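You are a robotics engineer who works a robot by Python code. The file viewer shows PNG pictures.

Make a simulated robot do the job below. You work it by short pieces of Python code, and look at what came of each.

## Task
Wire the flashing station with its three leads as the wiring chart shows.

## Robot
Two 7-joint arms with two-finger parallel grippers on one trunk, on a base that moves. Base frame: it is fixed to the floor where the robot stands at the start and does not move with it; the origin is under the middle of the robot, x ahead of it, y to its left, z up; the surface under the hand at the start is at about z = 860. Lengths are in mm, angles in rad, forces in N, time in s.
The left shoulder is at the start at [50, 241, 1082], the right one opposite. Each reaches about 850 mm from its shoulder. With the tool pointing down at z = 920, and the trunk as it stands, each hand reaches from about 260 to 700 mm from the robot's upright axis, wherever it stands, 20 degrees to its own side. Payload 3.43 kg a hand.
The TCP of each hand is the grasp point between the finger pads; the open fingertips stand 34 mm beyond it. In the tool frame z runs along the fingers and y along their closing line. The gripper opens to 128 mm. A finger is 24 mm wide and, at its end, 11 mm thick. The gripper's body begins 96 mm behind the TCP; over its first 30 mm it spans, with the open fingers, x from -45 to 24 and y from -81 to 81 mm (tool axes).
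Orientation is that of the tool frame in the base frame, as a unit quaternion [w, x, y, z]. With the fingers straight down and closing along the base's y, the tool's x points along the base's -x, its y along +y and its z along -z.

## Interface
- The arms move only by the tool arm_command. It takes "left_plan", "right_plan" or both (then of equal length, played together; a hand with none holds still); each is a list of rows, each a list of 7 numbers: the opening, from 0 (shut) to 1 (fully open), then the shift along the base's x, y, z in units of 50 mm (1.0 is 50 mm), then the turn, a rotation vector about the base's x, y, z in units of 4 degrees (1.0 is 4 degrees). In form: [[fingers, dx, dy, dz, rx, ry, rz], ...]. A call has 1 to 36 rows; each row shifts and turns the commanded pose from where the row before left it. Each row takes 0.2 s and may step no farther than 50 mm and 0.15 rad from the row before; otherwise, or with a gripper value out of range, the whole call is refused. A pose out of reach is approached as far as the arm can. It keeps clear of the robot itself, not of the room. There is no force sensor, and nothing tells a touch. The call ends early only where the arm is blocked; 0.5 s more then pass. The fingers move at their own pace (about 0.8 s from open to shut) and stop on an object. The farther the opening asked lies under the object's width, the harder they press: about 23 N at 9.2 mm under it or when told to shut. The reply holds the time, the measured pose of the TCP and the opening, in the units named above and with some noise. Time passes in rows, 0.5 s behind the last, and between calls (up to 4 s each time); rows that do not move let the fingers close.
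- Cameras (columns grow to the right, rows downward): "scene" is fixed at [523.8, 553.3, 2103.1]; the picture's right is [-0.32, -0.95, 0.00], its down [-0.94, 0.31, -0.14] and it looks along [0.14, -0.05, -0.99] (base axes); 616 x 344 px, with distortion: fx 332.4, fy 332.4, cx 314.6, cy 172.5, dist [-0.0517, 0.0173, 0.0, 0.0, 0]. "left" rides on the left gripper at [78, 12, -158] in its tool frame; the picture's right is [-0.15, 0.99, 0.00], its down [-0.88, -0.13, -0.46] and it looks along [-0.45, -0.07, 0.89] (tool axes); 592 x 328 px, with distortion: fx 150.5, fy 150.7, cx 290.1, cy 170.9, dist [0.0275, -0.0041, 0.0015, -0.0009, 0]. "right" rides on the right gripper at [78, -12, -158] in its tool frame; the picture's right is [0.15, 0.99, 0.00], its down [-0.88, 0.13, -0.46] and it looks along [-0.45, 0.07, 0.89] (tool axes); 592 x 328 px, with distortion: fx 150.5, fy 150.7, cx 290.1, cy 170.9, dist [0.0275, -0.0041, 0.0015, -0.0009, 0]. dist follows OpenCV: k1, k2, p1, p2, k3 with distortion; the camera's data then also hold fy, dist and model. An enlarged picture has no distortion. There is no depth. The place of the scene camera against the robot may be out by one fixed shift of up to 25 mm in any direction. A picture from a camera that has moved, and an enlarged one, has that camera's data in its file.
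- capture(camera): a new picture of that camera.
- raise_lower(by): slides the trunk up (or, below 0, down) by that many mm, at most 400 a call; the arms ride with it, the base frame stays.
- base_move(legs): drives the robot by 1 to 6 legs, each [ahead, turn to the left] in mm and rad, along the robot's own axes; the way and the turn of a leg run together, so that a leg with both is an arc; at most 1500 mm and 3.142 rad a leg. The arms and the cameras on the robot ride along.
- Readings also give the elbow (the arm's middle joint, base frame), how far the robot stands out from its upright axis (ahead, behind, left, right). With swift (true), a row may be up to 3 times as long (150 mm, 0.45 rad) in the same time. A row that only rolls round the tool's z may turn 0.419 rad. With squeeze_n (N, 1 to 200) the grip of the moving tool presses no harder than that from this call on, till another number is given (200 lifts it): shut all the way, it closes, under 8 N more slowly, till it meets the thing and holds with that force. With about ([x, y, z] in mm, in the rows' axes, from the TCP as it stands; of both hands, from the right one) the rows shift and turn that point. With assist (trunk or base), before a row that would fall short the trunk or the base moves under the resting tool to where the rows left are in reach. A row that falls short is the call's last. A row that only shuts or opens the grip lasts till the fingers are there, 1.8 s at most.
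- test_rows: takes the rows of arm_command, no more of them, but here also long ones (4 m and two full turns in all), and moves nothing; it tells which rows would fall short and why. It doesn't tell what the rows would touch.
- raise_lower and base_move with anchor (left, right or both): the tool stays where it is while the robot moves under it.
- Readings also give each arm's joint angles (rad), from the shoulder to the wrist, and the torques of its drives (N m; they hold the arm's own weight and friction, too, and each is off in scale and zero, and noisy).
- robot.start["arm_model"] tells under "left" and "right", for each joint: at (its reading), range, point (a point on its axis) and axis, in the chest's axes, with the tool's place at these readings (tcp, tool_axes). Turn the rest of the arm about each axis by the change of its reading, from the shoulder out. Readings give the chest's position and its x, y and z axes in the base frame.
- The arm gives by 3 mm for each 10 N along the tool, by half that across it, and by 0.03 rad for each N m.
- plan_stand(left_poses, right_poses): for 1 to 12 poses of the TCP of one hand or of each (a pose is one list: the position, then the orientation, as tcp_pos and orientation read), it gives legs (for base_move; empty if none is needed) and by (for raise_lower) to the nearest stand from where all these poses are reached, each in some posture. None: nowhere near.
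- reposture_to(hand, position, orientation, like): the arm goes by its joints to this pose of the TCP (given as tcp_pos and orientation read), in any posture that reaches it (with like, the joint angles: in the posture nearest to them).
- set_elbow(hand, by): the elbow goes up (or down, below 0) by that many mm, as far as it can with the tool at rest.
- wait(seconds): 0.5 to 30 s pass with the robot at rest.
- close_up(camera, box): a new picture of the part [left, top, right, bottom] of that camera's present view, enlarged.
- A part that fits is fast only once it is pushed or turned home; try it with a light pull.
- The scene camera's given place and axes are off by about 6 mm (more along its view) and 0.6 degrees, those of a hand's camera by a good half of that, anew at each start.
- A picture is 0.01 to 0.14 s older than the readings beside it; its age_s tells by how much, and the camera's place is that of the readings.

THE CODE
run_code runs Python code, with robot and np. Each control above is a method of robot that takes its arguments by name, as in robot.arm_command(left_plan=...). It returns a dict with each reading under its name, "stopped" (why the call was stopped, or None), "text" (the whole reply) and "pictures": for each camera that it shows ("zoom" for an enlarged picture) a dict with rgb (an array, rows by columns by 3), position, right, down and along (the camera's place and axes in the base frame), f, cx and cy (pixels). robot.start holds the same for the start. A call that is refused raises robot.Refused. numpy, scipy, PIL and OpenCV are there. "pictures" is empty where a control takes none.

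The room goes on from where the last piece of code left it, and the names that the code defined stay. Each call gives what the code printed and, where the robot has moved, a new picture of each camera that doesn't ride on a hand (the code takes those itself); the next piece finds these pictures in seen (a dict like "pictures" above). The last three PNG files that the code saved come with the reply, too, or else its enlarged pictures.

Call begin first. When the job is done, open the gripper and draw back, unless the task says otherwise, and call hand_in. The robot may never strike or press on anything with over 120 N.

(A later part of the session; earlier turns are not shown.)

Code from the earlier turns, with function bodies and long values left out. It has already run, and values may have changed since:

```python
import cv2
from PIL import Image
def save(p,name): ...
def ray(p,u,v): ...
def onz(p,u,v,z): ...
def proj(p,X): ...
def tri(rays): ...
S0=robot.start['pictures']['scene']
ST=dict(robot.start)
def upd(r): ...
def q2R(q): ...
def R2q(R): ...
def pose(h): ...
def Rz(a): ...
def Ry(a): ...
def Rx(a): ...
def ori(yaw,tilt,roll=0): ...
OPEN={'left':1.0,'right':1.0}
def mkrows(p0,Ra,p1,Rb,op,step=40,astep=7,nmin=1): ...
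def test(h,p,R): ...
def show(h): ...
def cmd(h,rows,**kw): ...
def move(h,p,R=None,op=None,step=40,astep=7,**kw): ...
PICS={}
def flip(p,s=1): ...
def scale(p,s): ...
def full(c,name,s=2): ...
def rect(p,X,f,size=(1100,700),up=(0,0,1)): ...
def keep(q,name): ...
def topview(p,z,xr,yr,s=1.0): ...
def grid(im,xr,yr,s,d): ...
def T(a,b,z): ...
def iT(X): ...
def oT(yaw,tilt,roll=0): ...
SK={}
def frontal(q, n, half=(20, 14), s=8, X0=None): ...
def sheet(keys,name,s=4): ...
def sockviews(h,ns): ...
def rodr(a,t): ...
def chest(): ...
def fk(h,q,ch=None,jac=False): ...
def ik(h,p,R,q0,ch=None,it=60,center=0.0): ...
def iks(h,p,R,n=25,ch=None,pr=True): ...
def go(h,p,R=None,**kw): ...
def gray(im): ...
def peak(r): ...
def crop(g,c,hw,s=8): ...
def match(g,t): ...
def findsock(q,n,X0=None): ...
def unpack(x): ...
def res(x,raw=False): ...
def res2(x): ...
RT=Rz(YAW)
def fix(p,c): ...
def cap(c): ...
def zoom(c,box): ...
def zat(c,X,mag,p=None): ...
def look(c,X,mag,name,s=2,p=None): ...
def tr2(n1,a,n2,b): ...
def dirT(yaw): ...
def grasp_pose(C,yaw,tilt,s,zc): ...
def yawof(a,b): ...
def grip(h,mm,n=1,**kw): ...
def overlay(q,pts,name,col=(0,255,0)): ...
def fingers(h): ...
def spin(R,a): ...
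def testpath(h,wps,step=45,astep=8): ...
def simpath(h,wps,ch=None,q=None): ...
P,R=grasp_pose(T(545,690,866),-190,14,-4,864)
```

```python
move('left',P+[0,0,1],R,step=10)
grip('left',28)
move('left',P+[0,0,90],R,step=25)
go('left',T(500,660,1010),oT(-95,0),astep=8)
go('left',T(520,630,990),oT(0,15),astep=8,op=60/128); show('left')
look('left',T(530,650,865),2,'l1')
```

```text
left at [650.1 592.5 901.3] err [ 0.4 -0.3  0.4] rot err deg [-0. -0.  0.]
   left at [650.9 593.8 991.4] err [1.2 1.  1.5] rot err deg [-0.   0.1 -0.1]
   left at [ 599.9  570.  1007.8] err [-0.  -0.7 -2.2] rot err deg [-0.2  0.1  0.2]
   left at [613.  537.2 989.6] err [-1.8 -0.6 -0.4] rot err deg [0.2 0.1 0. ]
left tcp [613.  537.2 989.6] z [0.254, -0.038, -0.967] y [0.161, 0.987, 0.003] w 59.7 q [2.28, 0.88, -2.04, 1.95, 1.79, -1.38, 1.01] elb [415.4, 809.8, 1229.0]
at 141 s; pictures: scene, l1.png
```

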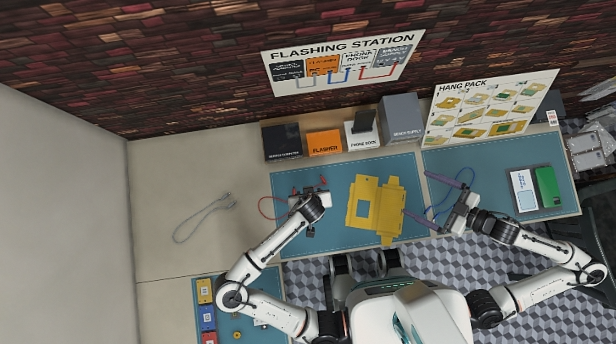

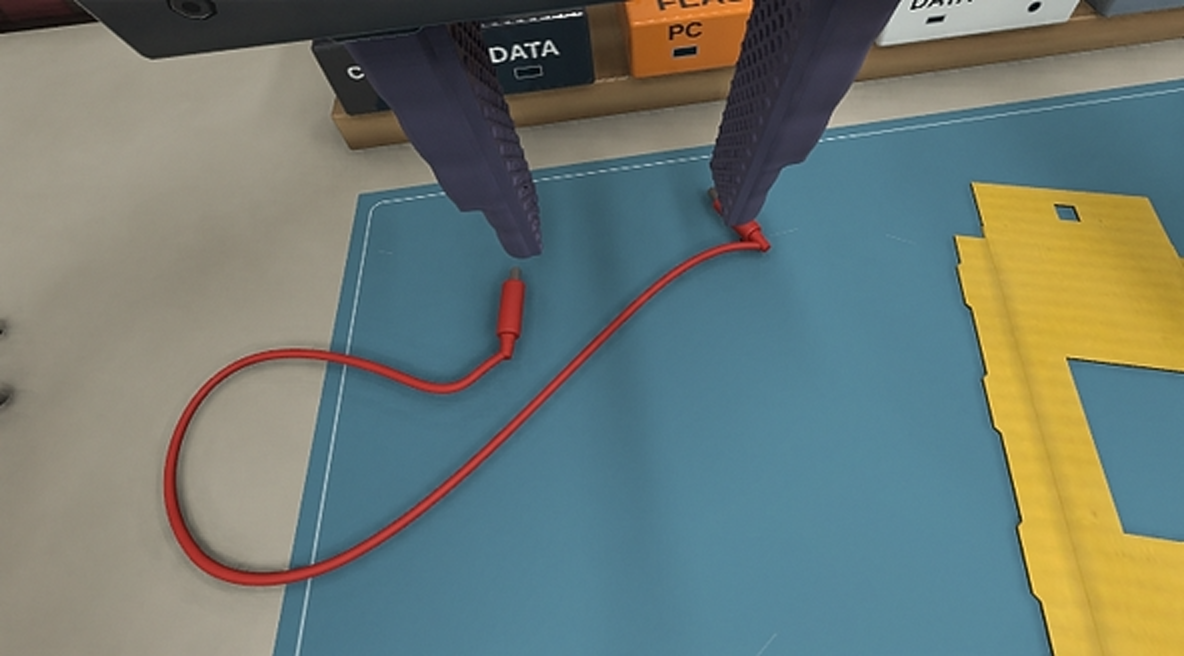

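```python
print(iT(chest()[0]))
q=PICS['l1']
tip,tail=onz(q,712,190,867),onz(q,767,247,867); print(iT(tip),iT(tail),yawof(tail,tip))
C=(tip+tail)/2
P,R=grasp_pose(C,yawof(tail,tip),15,-13,862.5)
iks('right',P,R)
P2,R2=grasp_pose(SK['S4']-13*dirT(0),0,15,-13,902)
print('S4'); iks('right',P2,R2)
P2,R2=grasp_pose(SK['DP']-13*dirT(0),0,15,-13,902)
print('DP left'); iks('left',P2,R2); show('right')
```

```text
[  47.73  406.53 1094.  ]
[596.34 577.26 867.  ] [557.01 559.33 867.  ] 24.510534629219638
   q [1.68, -0.31, -1.62, 0.92, -1.62, 1.38, -2.36] margin 0.10 elbow(t) [ 381.84  267.61 1124.05]
   q [1.59, -0.31, -1.48, 0.92, 1.35, -1.46, 0.77] margin 0.09 elbow(t) [ 383.12  268.06 1102.22]
S4
   q [1.82, 0.5, -1.73, 1.36, -1.54, 1.4, -2.31] margin 0.61 elbow(t) [ 360.13   24.49 1160.18]
   q [1.72, 0.51, -1.58, 1.36, 1.5, -1.48, 0.83] margin 0.52 elbow(t) [ 363.85   22.54 1136.63]
   q [1.35, 0.4, -0.96, 1.36, 1.04, -1.83, 0.72] margin 0.18 elbow(t) [ 374.32   49.   1041.38]
DP left
   q [1.71, 0.01, -1.55, 1.01, -1.69, 1.53, -2.11] margin 0.41 elbow(t) [ 411.55  620.29 1136.27]
   q [1.81, 0.0, -1.74, 1.01, 1.63, -1.42, 1.03] margin 0.41 elbow(t) [ 406.37  618.48 1163.6 ]
   q [1.5, -0.03, -1.16, 1.01, 1.06, -1.73, 0.96] margin 0.27 elbow(t) [ 412.91  608.13 1080.98]
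right tcp [ 490.1  203.5 1110.1] z [0.655, 0.567, -0.499] y [-0.654, 0.756, 0.001] w 128.1 q [2.16, 1.27, -1.64, 2.36, 1.76, -0.77, 0.32] elb [150.8, -155.2, 1155.3]
at 141 s; pictures: none, as the robot has not moved
```

```python
go('left',T(480,680,1010),oT(15,15))
r=upd(robot.base_move(legs=[[0,float(np.radians(-19))]])); print(r['stopped'],r['robot x, y, heading'])
go('left',P+[0,0,45],R,op=30/128); show('left')
q=look('left',C,5,'h1'); overlay(q,[tip,tail]+fingers('left'),'h1')
P2,R2=grasp_pose(SK['S4']-13*dirT(0),0,15,-13,902)
print('S4'); iks('left',P2,R2)
```

```text
left at [ 584.1  594.2 1011.4] err [0.7 0.6 1.4] rot err deg [-0.4 -0.2 -0.2]
None [111.6, 395.9, -0.525]
   left at [650.5 465.  942.3] err [-0.5 -0.1 -1.1] rot err deg [-0.2  0.1  0.2]
left tcp [650.5 465.  942.3] z [0.247, 0.065, -0.967] y [-0.265, 0.964, -0.003] w 29.8 q [2.28, 1.08, -2.16, 2.06, 1.62, -1.5, 1.69] elb [518.2, 740.7, 1194.7]
S4
   q [1.79, 0.06, -1.73, 0.95, -1.56, 1.49, -1.9] margin 0.46 elbow(t) [ 464.06  505.91 1158.2 ]
   q [1.71, 0.07, -1.57, 0.95, 1.43, -1.57, 1.24] margin 0.43 elbow(t) [ 468.09  506.25 1137.47]
   q [1.38, -0.06, -0.84, 0.95, 0.68, -1.9, 1.06] margin 0.11 elbow(t) [ 453.68  474.56 1047.86]
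at 145 s; pictures: scene, h1.png
```

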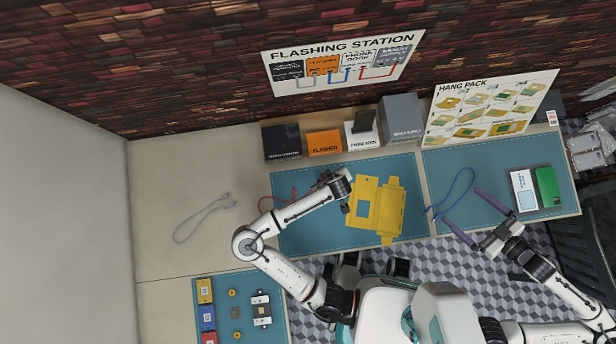

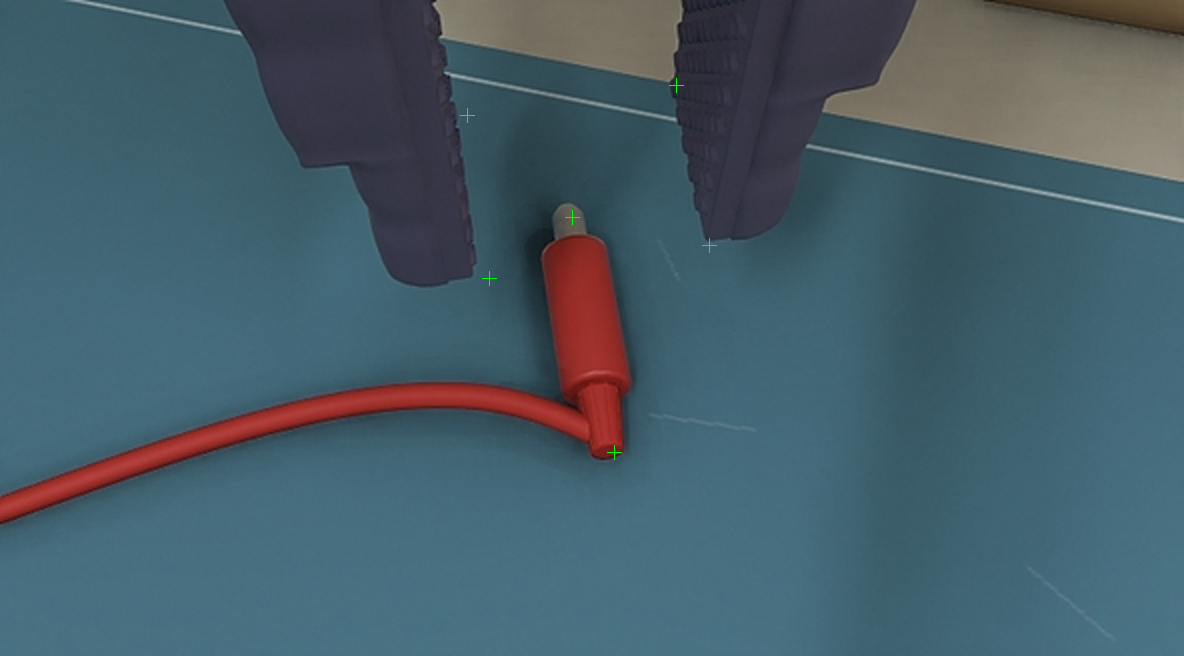

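```python
q=PICS['h1']
tr2('h1',(607,449),'l1',(767,247))
for z in (865.5,867):
    tip,tail=onz(q,568,208,z),onz(q,607,449,z); d=(tip-tail)/np.linalg.norm(tip-tail); n=np.array([-d[1],d[0],0])
    print(z,iT(tip),iT(tail),np.linalg.norm(tip-tail),yawof(tail,tip))
    rear=onz(q,596,386,z); print('rear',(rear-tail)@d, 'width',np.linalg.norm(onz(q,560,378,z)-onz(q,630,370,z)))
    for u,v in ((540,399),(490,386),(430,382),(370,386)):
        X=onz(q,u,v,z-2.5); print((X-rear)@d,(X-rear)@n)
```

```text
[555.91 560.05 869.24] [0.21, 0.21]
865.5 [599.06 578.82 865.5 ] [557.92 560.68 865.5 ] 44.958225768439725 23.785450875071245
rear 10.73873064877403 width 11.045242278997655
0.4897519308027034 8.876010677622011
3.9722017778821423 16.428254044170153
6.157274006472168 25.792583446753714
6.933538080826432 35.28734668850933
867 [598.06 578.46 867.  ] [557.21 560.45 867.  ] 44.63945004453672 23.785450875071255
rear 10.66258781667046 width 10.966926130106286
0.49593548407408167 8.812899319852095
3.9539814573797827 16.31221902578222
6.123741411796482 25.610926259274628
6.89456568046305 35.039153294095925
at 145 s; pictures: none, as the robot has not moved
```

```python
tip,tail=onz(q,568,208,866),onz(q,607,449,866); yw=yawof(tail,tip)
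C=tail+23.5*dirT(yw)
P,R=grasp_pose(C,yw,15,-8.5,861.8)
P=P-R[:,1]*1.0
def rel(h,d=(0,0,0),rv=(0,0,0),n=1,op=None,**kw):
    if op is None: op=OPEN[h]
    row=[float(op)]+[float(x)/n/50 for x in d]+[float(x)/n/4 for x in rv]
    return cmd(h,[row]*n,**kw)
move('left',P+[0,0,12],R,op=20/128,step=12)
q=look('left',C,6,'h1')
```

```text
left at [659.4 467.6 911.4] err [1.1 0.8 1.7] rot err deg [ 0.1  0.2 -0.3]
at 146 s; pictures: scene, h1.png
```

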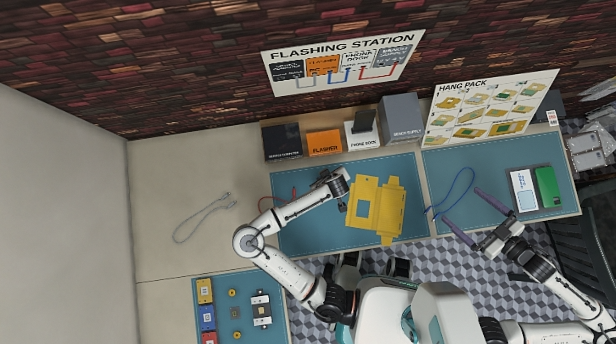

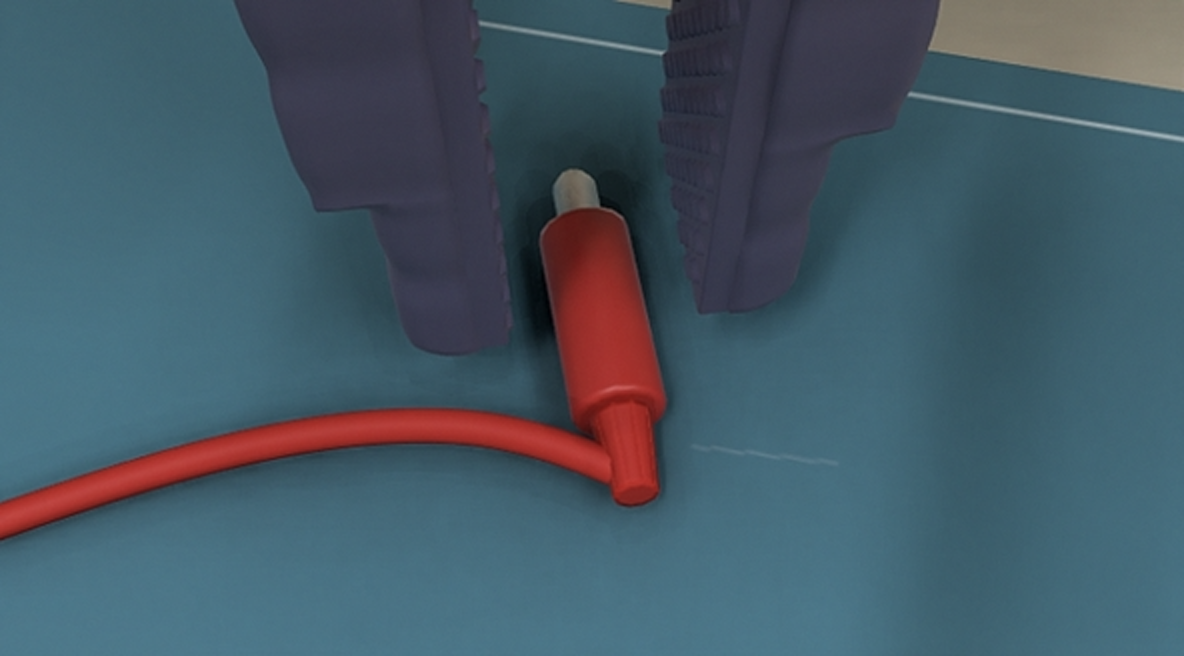

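```python
rel('left',np.array([0,0,-13.0])-1.0*dirT(yw),n=4); print(pose('left')[0]-P)
grip('left',0); print(ST['left_gripper_width'], pose('left')[0]-P)
q=look('left',C,6,'h1')
rel('left',[0,0,50],n=4)
OB=(T(530,80,985),oT(65,60))
simpath('right',[OB]); go('right',*OB); show('right')
tp,tR=pose('left'); look('right',tp+tR@[0,0,30],6,'r1')
```

```text
[-0.01 -0.86 -0.75]
10.0 [-0.01 -0.76 -0.95]
[530.  80. 985.] [ 1.39  0.8  -1.23  1.29  2.31 -1.21 -1.14] minmargin 0.23 err 0.0 elbow [ 146.35 -113.02 1058.57]
   right at [536.9  -5.1 985.3] err [0.9 1.5 0.3] rot err deg [0.3 0.1 0.5]
right tcp [536.9  -5.1 985.3] z [0.48, 0.722, -0.498] y [-0.831, 0.556, 0.005] w 128.1 q [1.58, 0.82, -1.54, 1.28, 2.53, -1.14, -1.25] elb [124.2, -138.8, 1091.0]
at 151 s; pictures: scene, h1.png, r1.png
```

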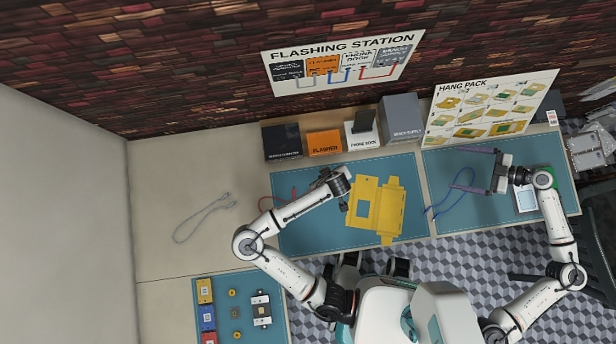

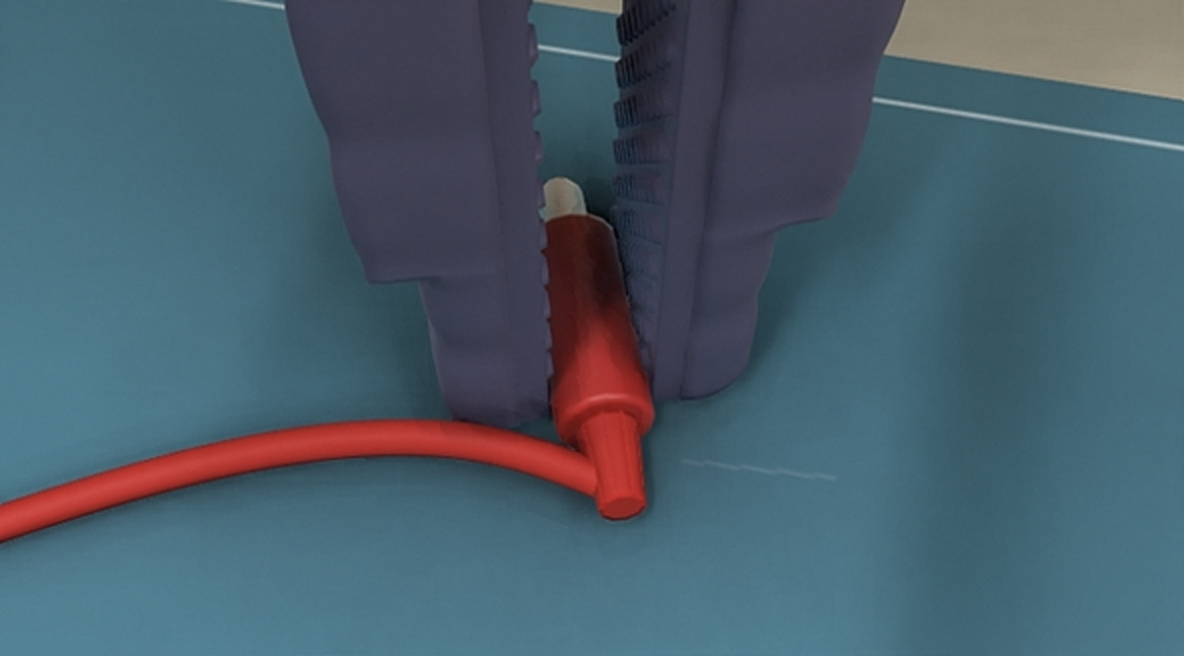

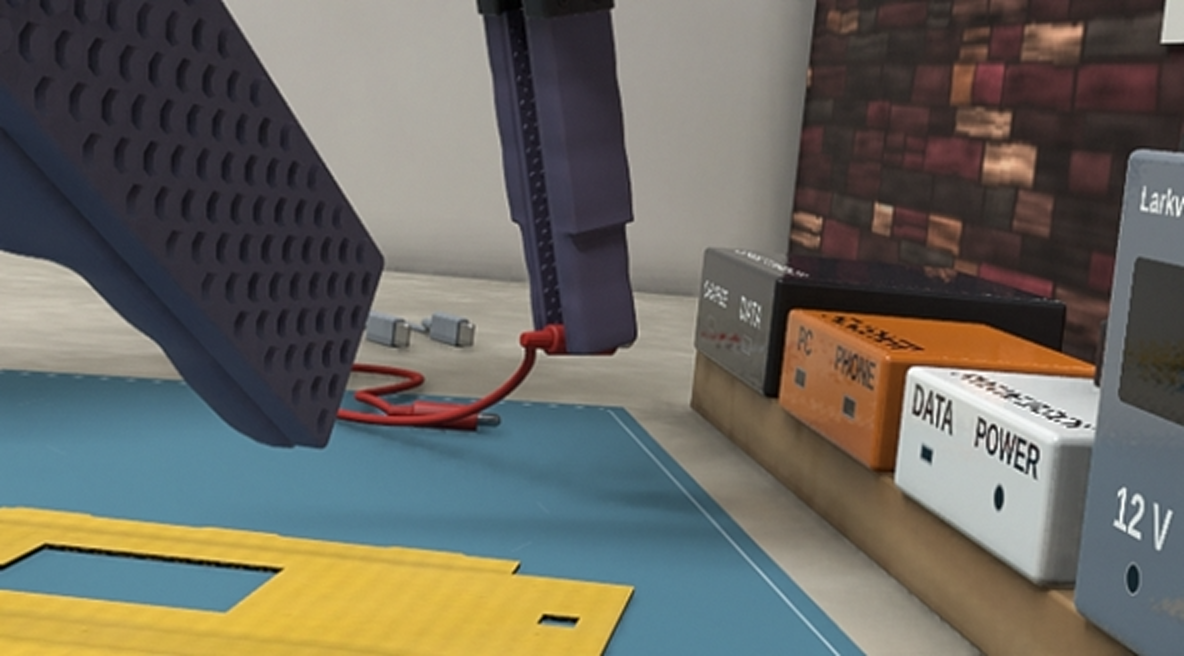

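```python
print(iT(onz(S0,421,148,860)),iT(onz(S0,527,135,860)))
for z in (1000,1050,1100): print(iT(onz(S0,436,85,z)),iT(onz(S0,559,69,z)))
q=full('right','r1')
```

```text
[633.92 182.88 860.  ] [ 618.39 -243.89  860.  ]
[ 824.39  132.5  1000.  ] [ 816.64 -327.91 1000.  ]
[ 806.41  155.07 1050.  ] [ 799.01 -284.46 1050.  ]
[ 788.43  177.65 1100.  ] [ 781.38 -241.02 1100.  ]
at 151 s; pictures: r1.png
```

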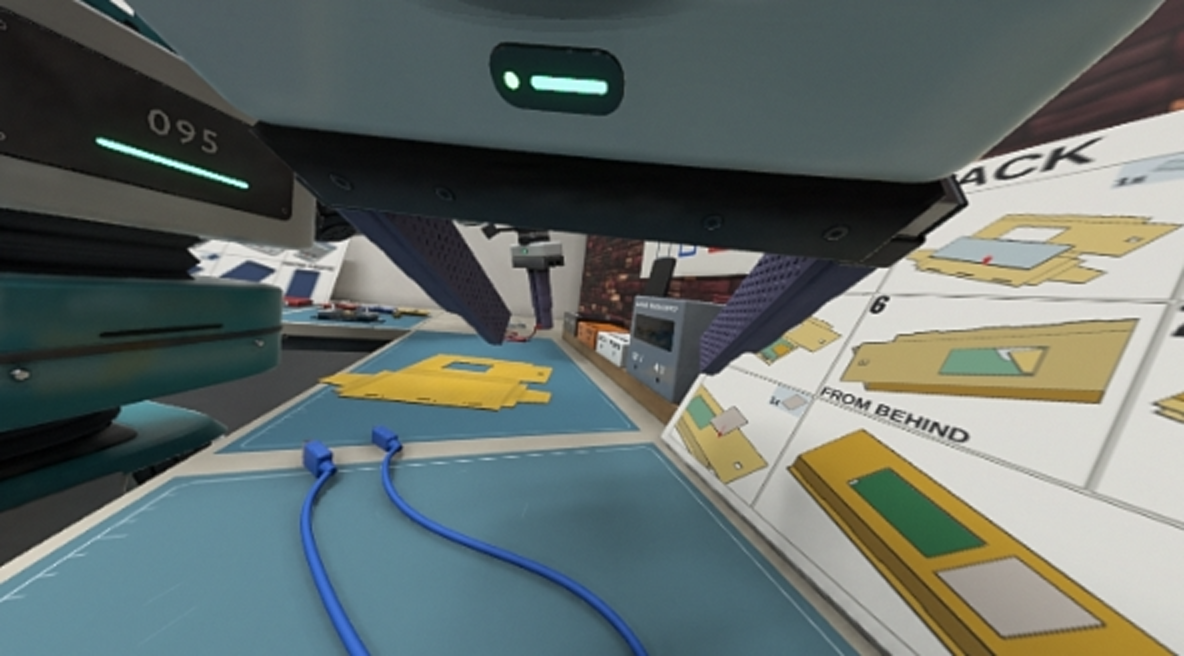

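```python
OB=(T(605,85,1010),oT(72,60))
simpath('right',[OB]); go('right',*OB,step=20); show('right')
P2,R2=grasp_pose(SK['S4']-(23+25)*dirT(0),0,15,-9.5,906.8-5)
print(iT(P2))
go('left',T(590,420,945),oT(0,15),step=20)
go('left',P2,R2,step=15); show('left'); print(ST['left_gripper_width'])
look('left',SK['S4']-15*dirT(0),6,'l1'); look('right',SK['S4']-25*dirT(0),6,'r1')
```

```text
[ 605.   85. 1010.] [ 1.51  0.32 -1.05  0.5   2.14 -1.6  -1.38] minmargin 0.40 err 0.0 elbow [ 258.41  -19.75 1082.68]
   right at [ 609.5  -16.5 1010.2] err [-1.3 -2.8  0.2] rot err deg [ 0.1 -0.2 -0.6]
right tcp [ 609.5  -16.5 1010.2] z [0.406, 0.767, -0.497] y [-0.884, 0.467, -0.002] w 128.1 q [1.6, 0.38, -1.44, 0.54, 2.5, -1.52, -1.42] elb [243.9, -72.6, 1099.0]
[610.14 228.88 937.75]
   left at [649.  319.1 943.9] err [-1.  -0.2 -1.1] rot err deg [-0.2  0.   0.1]
   left at [637.3 128.6 938.2] err [-1.8  1.2  0.5] rot err deg [-0.2  0.   0.1]
left tcp [637.3 128.6 938.2] z [0.255, -0.044, -0.966] y [0.159, 0.987, -0.003] w 10.0 q [1.91, 0.09, -1.9, 1.13, 1.75, -1.4, 1.36] elb [535.9, 433.9, 1191.9]
10.0
at 157 s; pictures: scene, l1.png, r1.png
```

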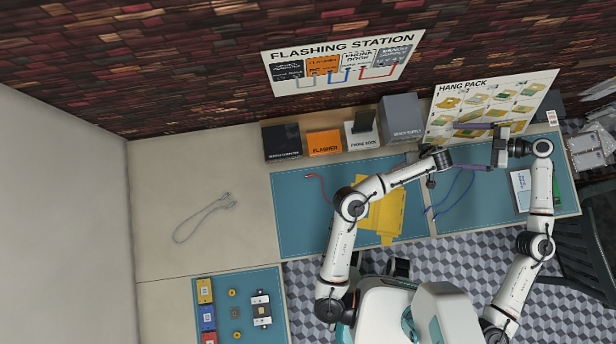

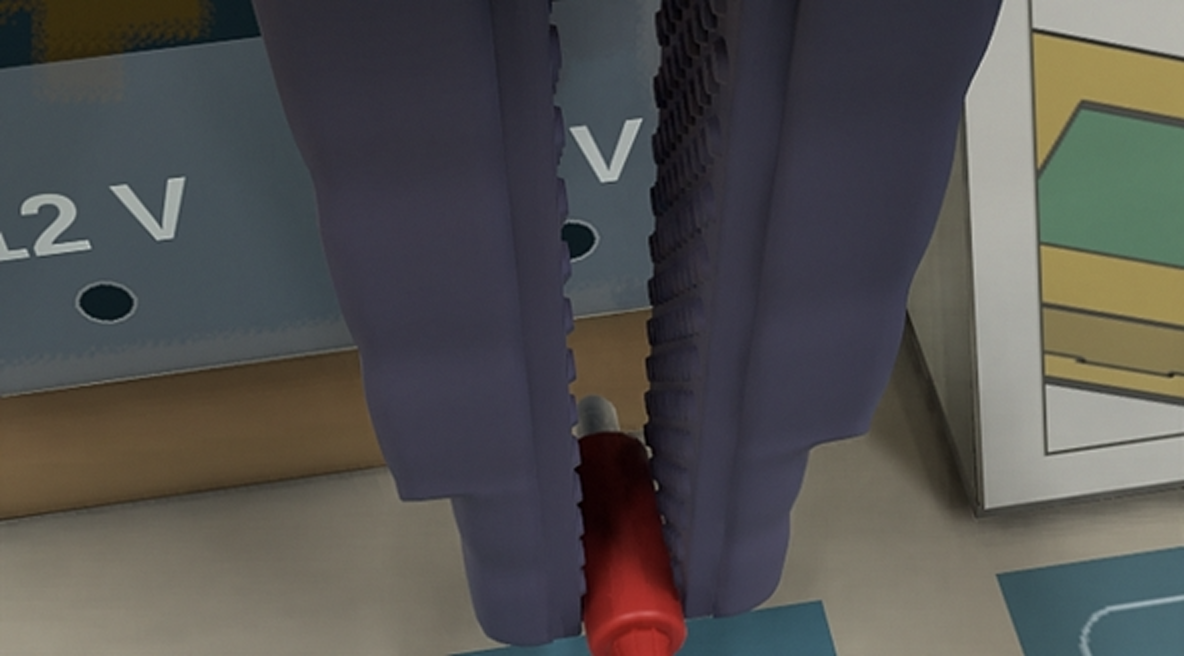

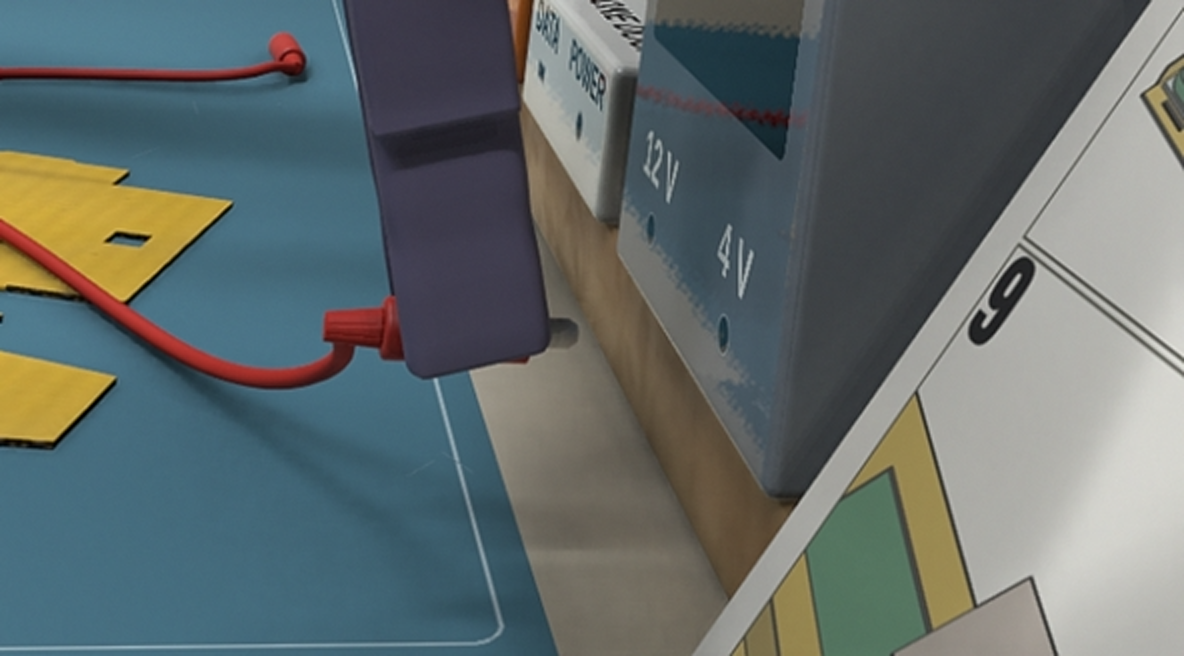

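```python
look('left',SK['S4']-32*dirT(0),6,'l2')
X1=tr2('l1',(598,416),'r1',(562,333)); X2=tr2('l1',(568,241),'r1',(724,334)); print(iT(X2-X1))
overlay(PICS['l1'],[SK['S12'],SK['S4']],'o1')
```

```text
[635.34 230.04 905.54] [0.51, 0.51]
[665.59 229.68 906.34] [0.25, 0.25]
[30.25 -0.36  0.8 ]
at 157 s; pictures: l2.png, o1.png
```

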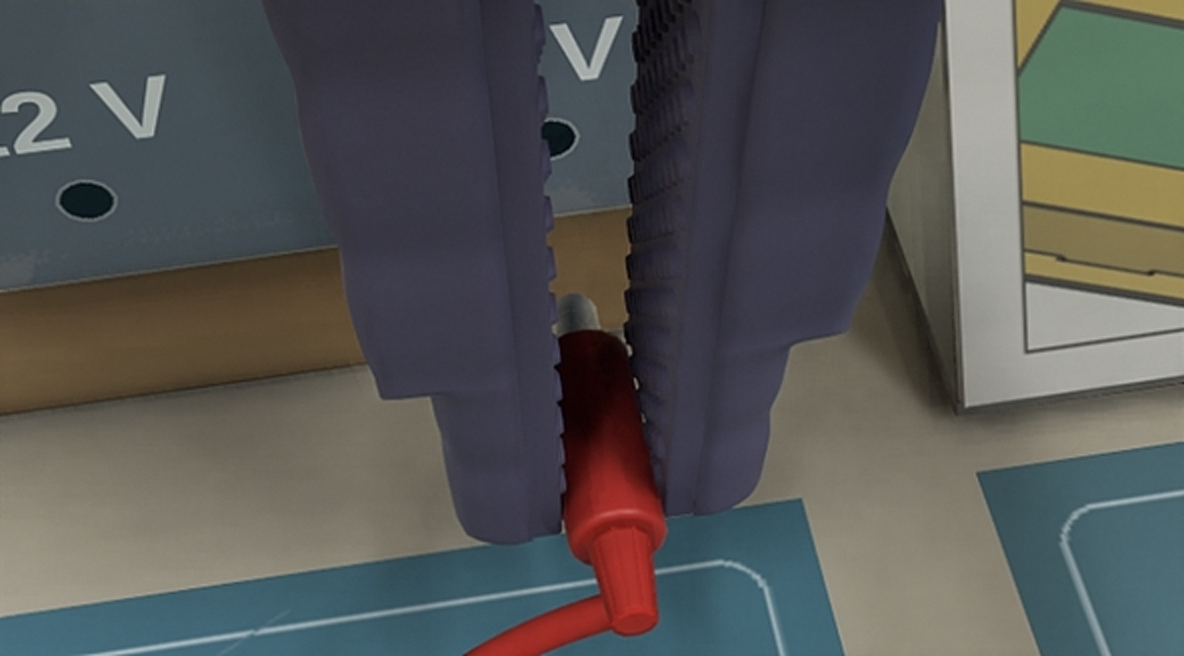

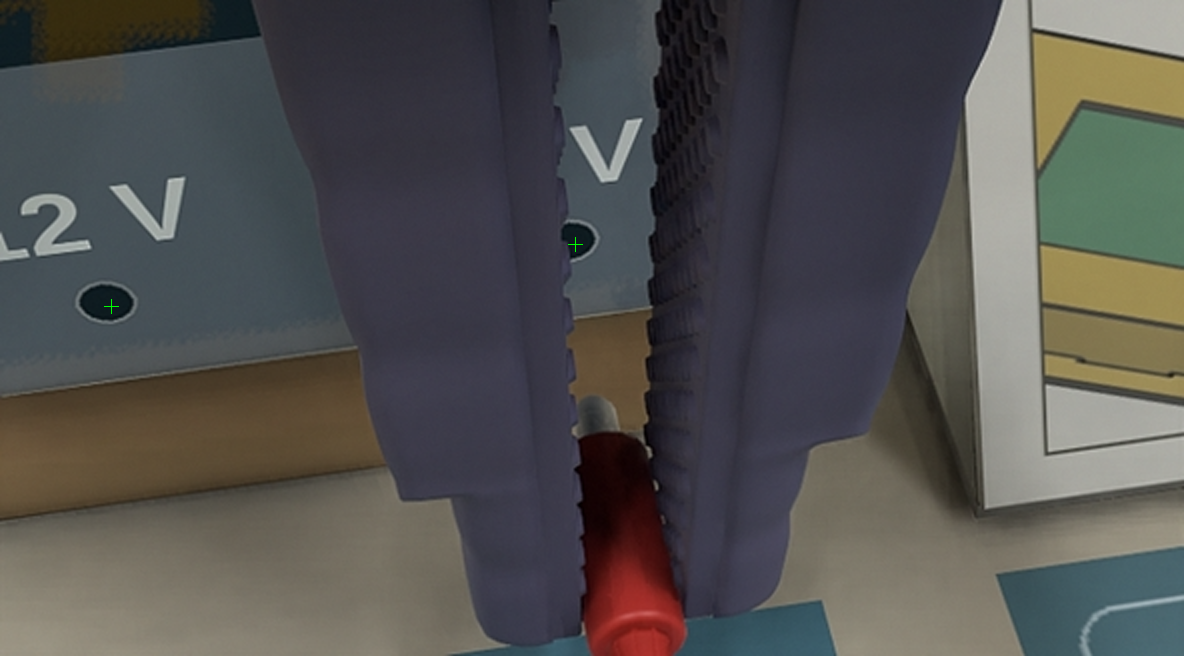

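```python
X3=tr2('l2',(635,623),'r1',(329,327)); d=iT(X1-X3); print(d,np.degrees(np.arctan2(d[1],d[0])),np.degrees(np.arctan2(d[2],d[0])))
def crops(items,name,hw=(148,110),s=2):
    # items: list of (pic, centre px); makes a side-by-side sheet and keeps the part pictures with sheet coordinates
    ims=[];x0=0
    for i,(q,c) in enumerate(items):
        c=np.round(c).astype(int); l,t=c[0]-hw[0],c[1]-hw[1]
        M=np.array([[s,0,-l*s],[0,s,-t*s]],float)
        im=cv2.warpAffine(q['rgb'],M,(2*hw[0]*s,2*hw[1]*s),flags=cv2.INTER_CUBIC)
        qq=dict(q); qq.update(f=q['f']*s,fy=q.get('fy',q['f'])*s,cx=(q['cx']-l)*s+x0,cy=(q['cy']-t)*s)
        PICS[name+str(i)]=qq; ims.append(im); x0+=im.shape[1]
    sh=np.hstack(ims)
    for i in range(len(items)): PICS[name+str(i)]['rgb']=sh
    Image.fromarray(sh).save(name+'.png')
def duo(X,name='d',hs=('left','right'),s=4,hw=(74,55),gain=1.0):
    qs=[flip(zat(h,X,6)) for h in hs]
    if gain!=1:
        for q in qs: q['rgb']=(255*(q['rgb']/255.)**(1/gain)).astype(np.uint8)
    crops([(q,proj(q,X)) for q in qs],name,hw=hw,s=s)
rel('left',RT@np.array([24.5,-0.36,0.8]),n=5)
duo(SK['S4']-6*dirT(0))
```

```text
[593.23 230.23 904.83] [0.0, 0.0]
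[42.11 -0.19  0.71] -0.2571018230217474 0.9633019596110945
at 159 s; pictures: scene, d.png
```

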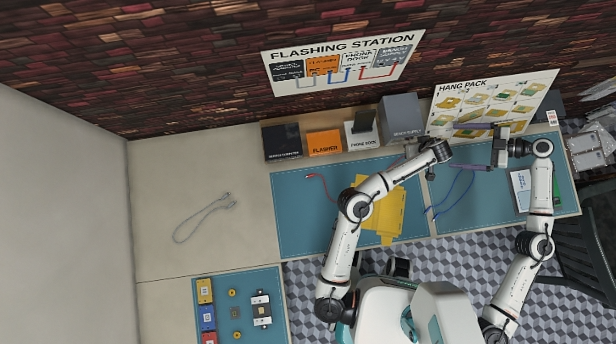

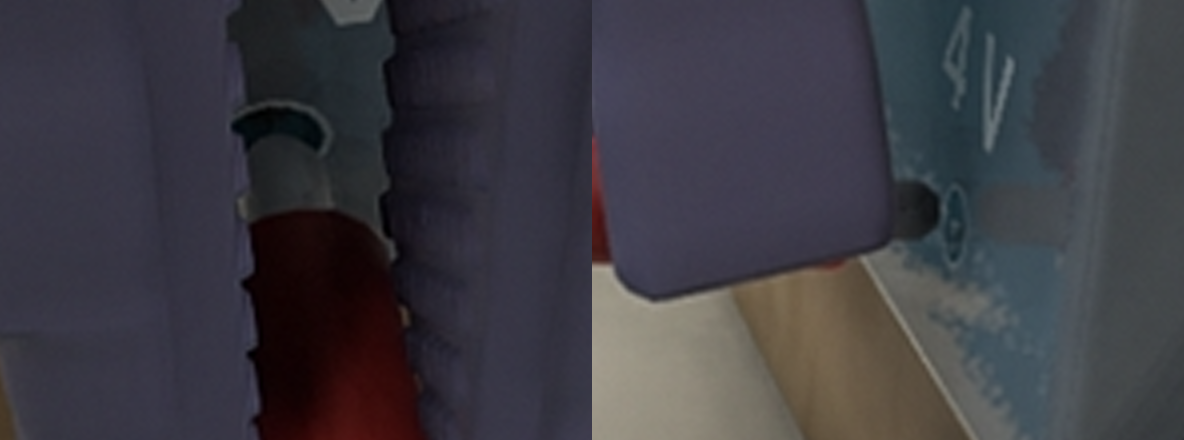

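```python
X1=tr2('d0',(287,177),'d1',(909,210)); X2=tr2('d0',(273,141),'d1',(955,226)); print(iT(X2-X1)); print(iT(pose('left')[0]))
```

```text
[660.95 229.04 907.83] [0.42, 0.42]
[665.54 229.36 906.25] [0.27, 0.27]
[ 4.59  0.32 -1.58]
[634.65 229.1  939.6 ]
at 159 s; pictures: none, as the robot has not moved
```

```python
rel('left',RT@np.array([0,0.3,-1.5]),n=2); print(iT(pose('left')[0]))
duo(SK['S4']-6*dirT(0),gain=1.5)
```

```text
[635.63 228.05 938.1 ]
at 159 s; pictures: scene, d.png
```

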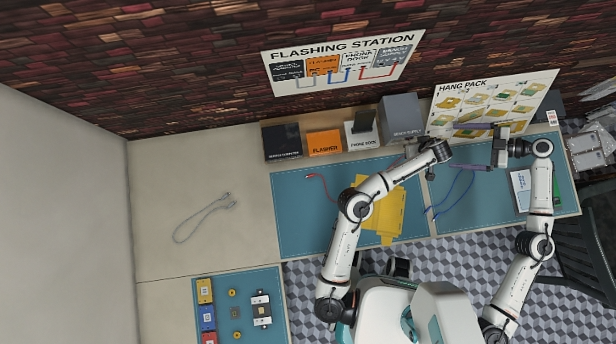

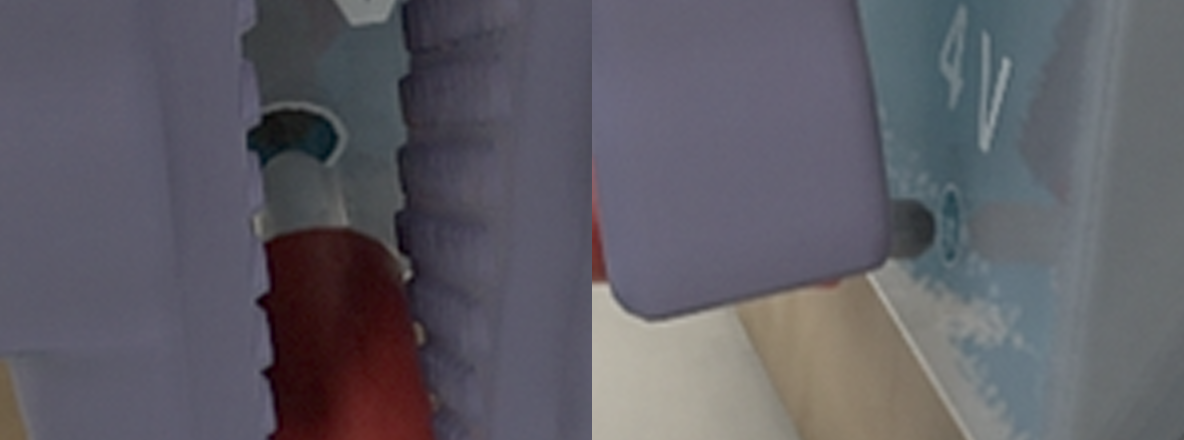

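```python
def force(h,t0):
    p,R,pts,J=fk(h,ST[h+'_joint angles'],jac=True)
    dt=np.array(ST[h+'_joint torques'])-t0
    return RT.T@np.linalg.lstsq(J[:3].T/1000,dt,rcond=None)[0]
t0=np.array(ST['left_joint torques'])
for i in range(3):
    rel('left',RT@np.array([3.,0,0]),n=3); print(iT(pose('left')[0]),force('left',t0))
duo(SK['S4']-12*dirT(0),gain=1.5,s=3,hw=(99,80))
```

```text
[637.23 228.21 939.2 ] [0.48 0.86 0.46]
[640.57 228.86 938.3 ] [ 3.99 -0.21 -1.79]
[640.78 229.4  939.6 ] [ 6.49 -1.39 -1.77]
at 162 s; pictures: scene, d.png
```

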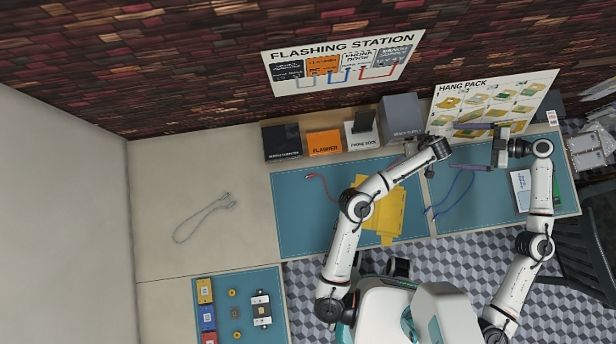

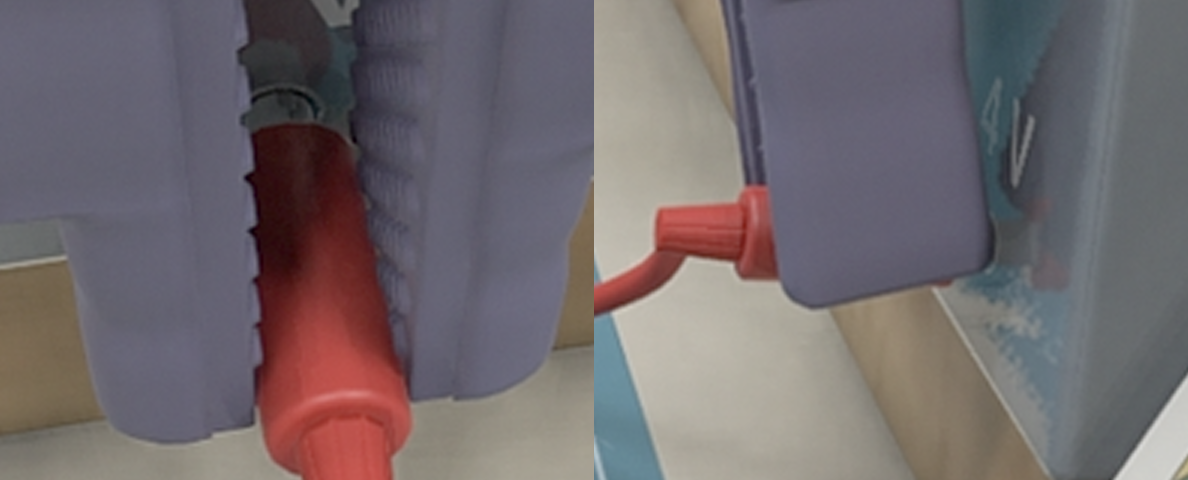

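```python
def st(h,t0):
    p,R=pose(h); print('  ',iT(p),'F',force(h,t0),'tilt %.1f'%np.degrees(np.arctan2(iT(R[:,2])[0],-R[2,2])),'w',ST[h+'_gripper_width'])
for i in range(3):
    rel('left',RT@np.array([2.,0,0]),n=2); st('left',t0)
    if force('left',t0)[0]>16: break
duo(SK['S4']-12*dirT(0),gain=1.5,s=3,hw=(99,80))
```

```text
[642.36 229.05 939.4 ] F [ 8.93 -2.23 -2.12] tilt 14.5 w 10.0
   [642.89 228.93 939.5 ] F [10.58 -2.76 -2.54] tilt 14.3 w 10.0
   [644.81 230.77 940.1 ] F [ 9.54 -2.68 -1.61] tilt 14.3 w 10.0
at 164 s; pictures: scene, d.png
```

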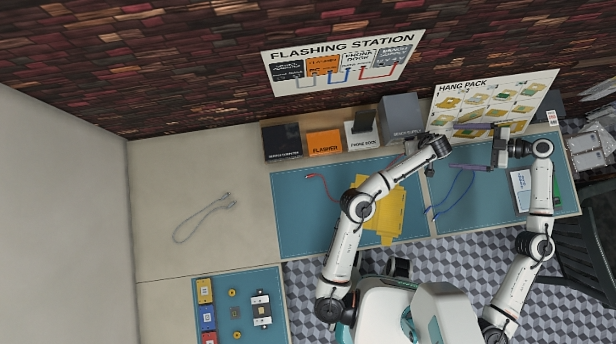

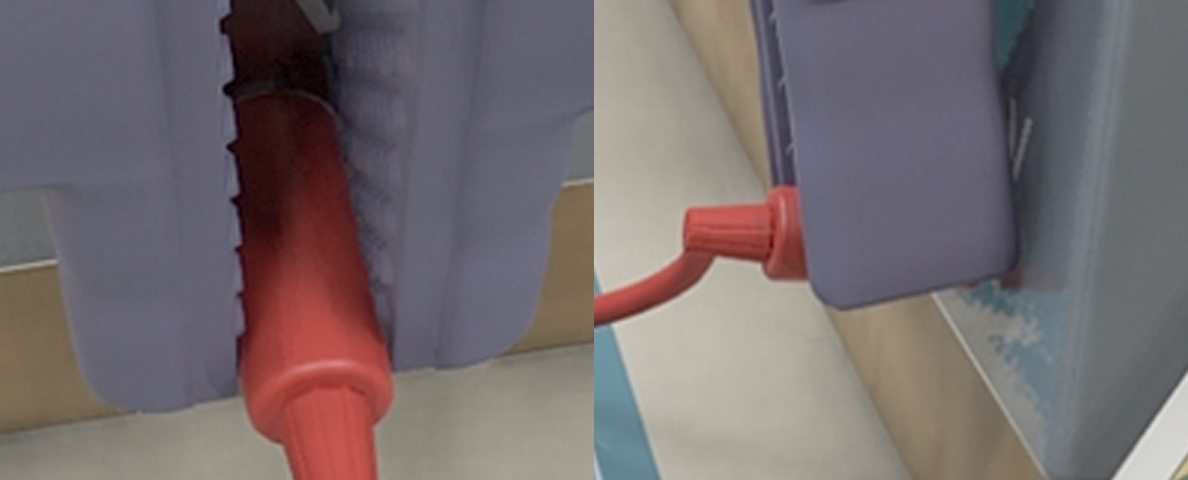

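```python
for i in range(3):
    rel('left',RT@np.array([2.,0,0]),n=2); st('left',t0)
    if force('left',t0)[0]>14: break
duo(SK['S4']-12*dirT(0),gain=1.5,s=3,hw=(99,80))
```

```text
[644.91 230.78 940.1 ] F [14.29 -4.58 -2.34] tilt 14.1 w 10.0
at 165 s; pictures: scene, d.png
```

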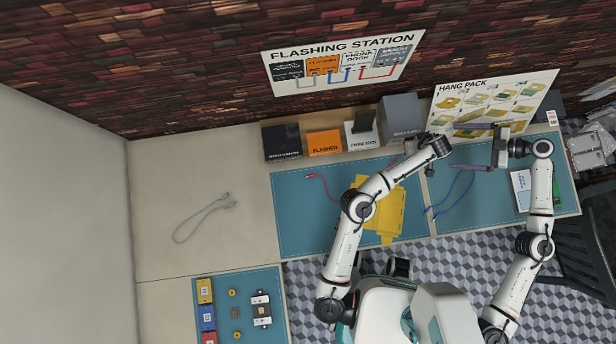

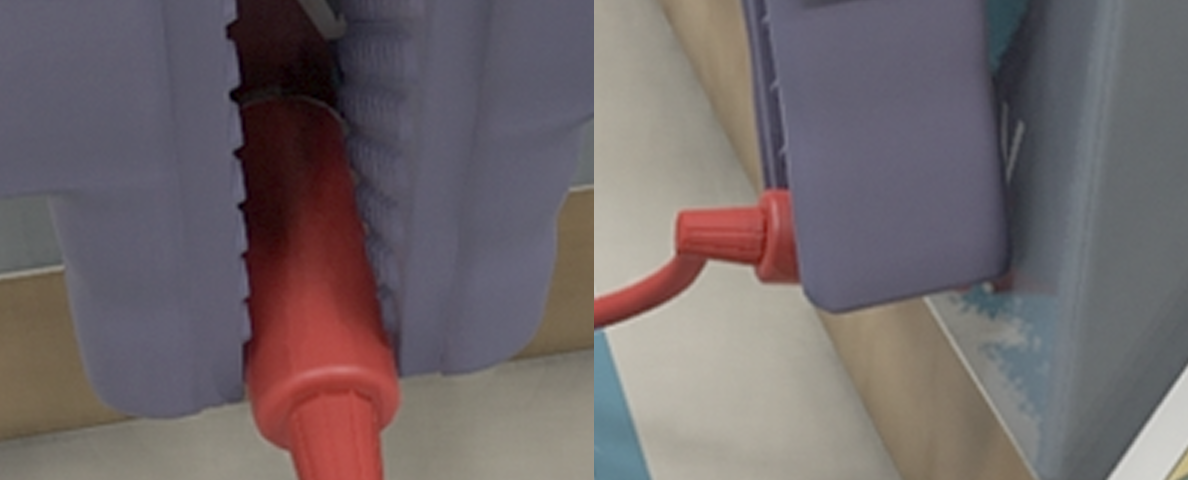

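```python
rel('left',RT@np.array([-6.5,0,0]),n=3); st('left',t0)
grip('left',22); st('left',t0)
rel('left',RT@np.array([-9,0,3]),n=3); st('left',t0)
duo(SK['S4']-12*dirT(0),gain=1.5,s=3,hw=(99,80))
```

```text
[644.5  230.82 939.8 ] F [ 3.43 -0.58 -0.66] tilt 14.8 w 10.0
   [643.83 231.21 938.3 ] F [ 4.38 -4.13 -1.39] tilt 15.1 w 21.3
   [636.28 229.67 942.1 ] F [-0.28  0.33  1.01] tilt 15.3 w 21.9
at 167 s; pictures: scene, d.png
```

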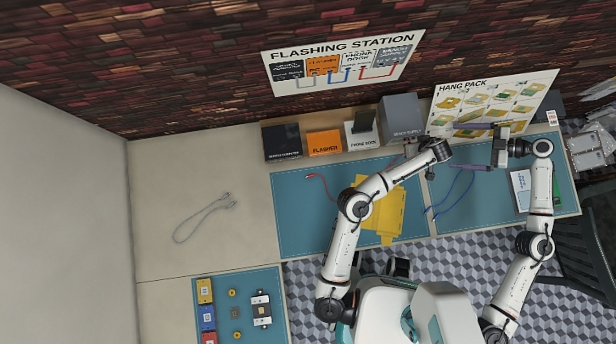

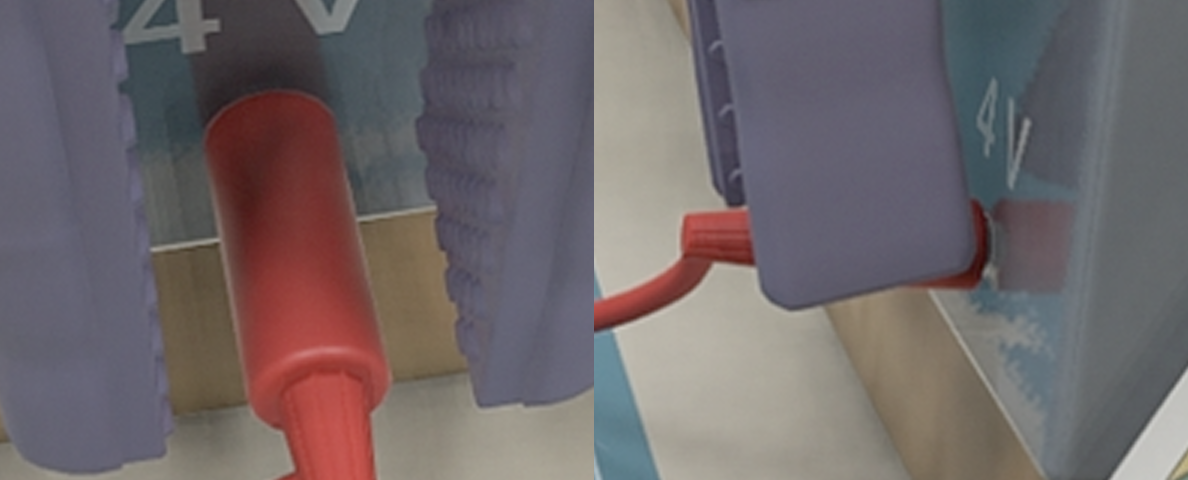

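```python
rel('left',RT@np.array([1.5,0,-5]),n=3); grip('left',0); st('left',t0)
for i in range(6):
    rel('left',RT@np.array([2.,0,0]),n=2); st('left',t0)
    if force('left',t0)[0]>18: break
duo(SK['S4']-12*dirT(0),gain=1.5,s=3,hw=(99,80))
```

```text
[637.92 228.32 934.8 ] F [0.96 0.51 1.51] tilt 14.9 w 9.5
   [638.12 228.35 935.  ] F [4.03 0.15 1.91] tilt 14.6 w 9.5
   [638.23 228.27 935.1 ] F [ 7.85 -1.08  0.31] tilt 14.5 w 9.5
   [640.32 229.73 937.  ] F [ 8.91 -1.94  0.25] tilt 14.0 w 9.5
   [640.73 229.69 937.1 ] F [11.45 -3.18 -0.29] tilt 14.0 w 9.5
   [640.85 229.61 937.2 ] F [16.51 -5.4   0.07] tilt 13.9 w 9.5
   [641.09 229.35 936.8 ] F [20.25 -4.95  0.25] tilt 13.7 w 9.5
at 173 s; pictures: scene, d.png
```

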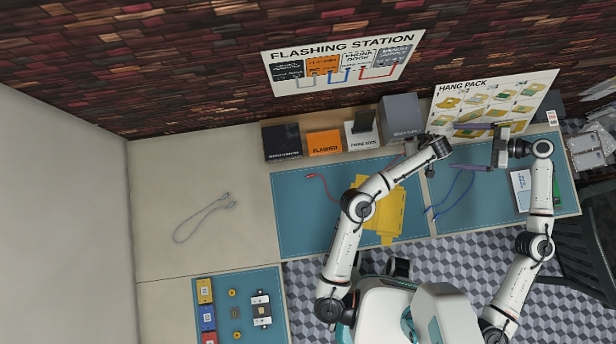

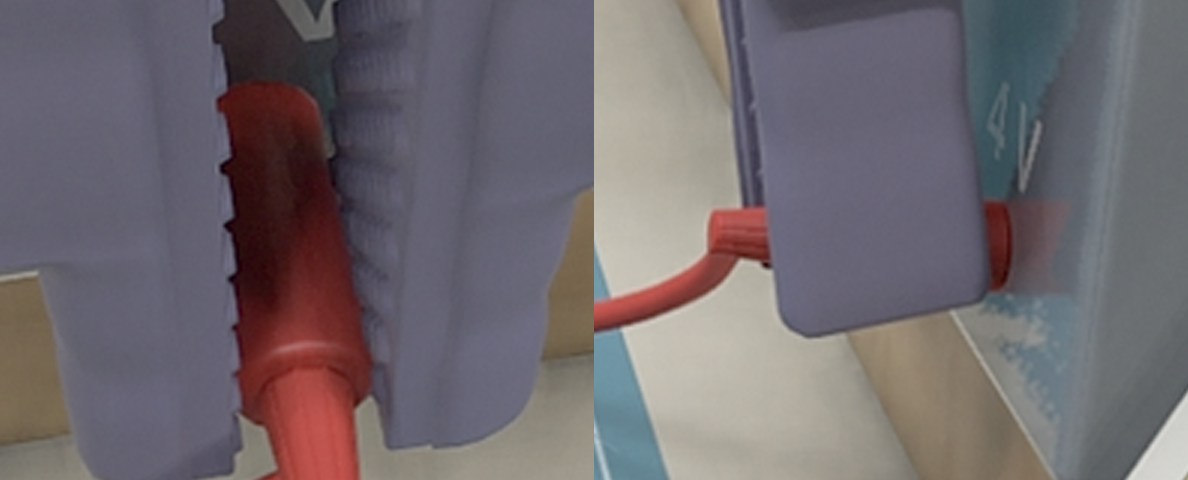

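```python
rel('left',RT@np.array([-8.,0,0]),n=4); st('left',t0)
rel('left',RT@np.array([-3.,0,0]),n=2); st('left',t0)
rel('left',RT@np.array([-1.,0,0]),n=1); st('left',t0)
duo(SK['S4']-12*dirT(0),name='pull',gain=1.5,s=3,hw=(99,80))
```

```text
[640.67 229.48 936.4 ] F [ 5.47 -0.78  1.47] tilt 14.5 w 9.5
   [639.44 229.58 936.  ] F [0.31 1.31 3.64] tilt 14.9 w 9.5
   [639.44 229.58 935.9 ] F [-2.16  1.56  3.97] tilt 14.9 w 9.5
at 175 s; pictures: scene, pull.png
```

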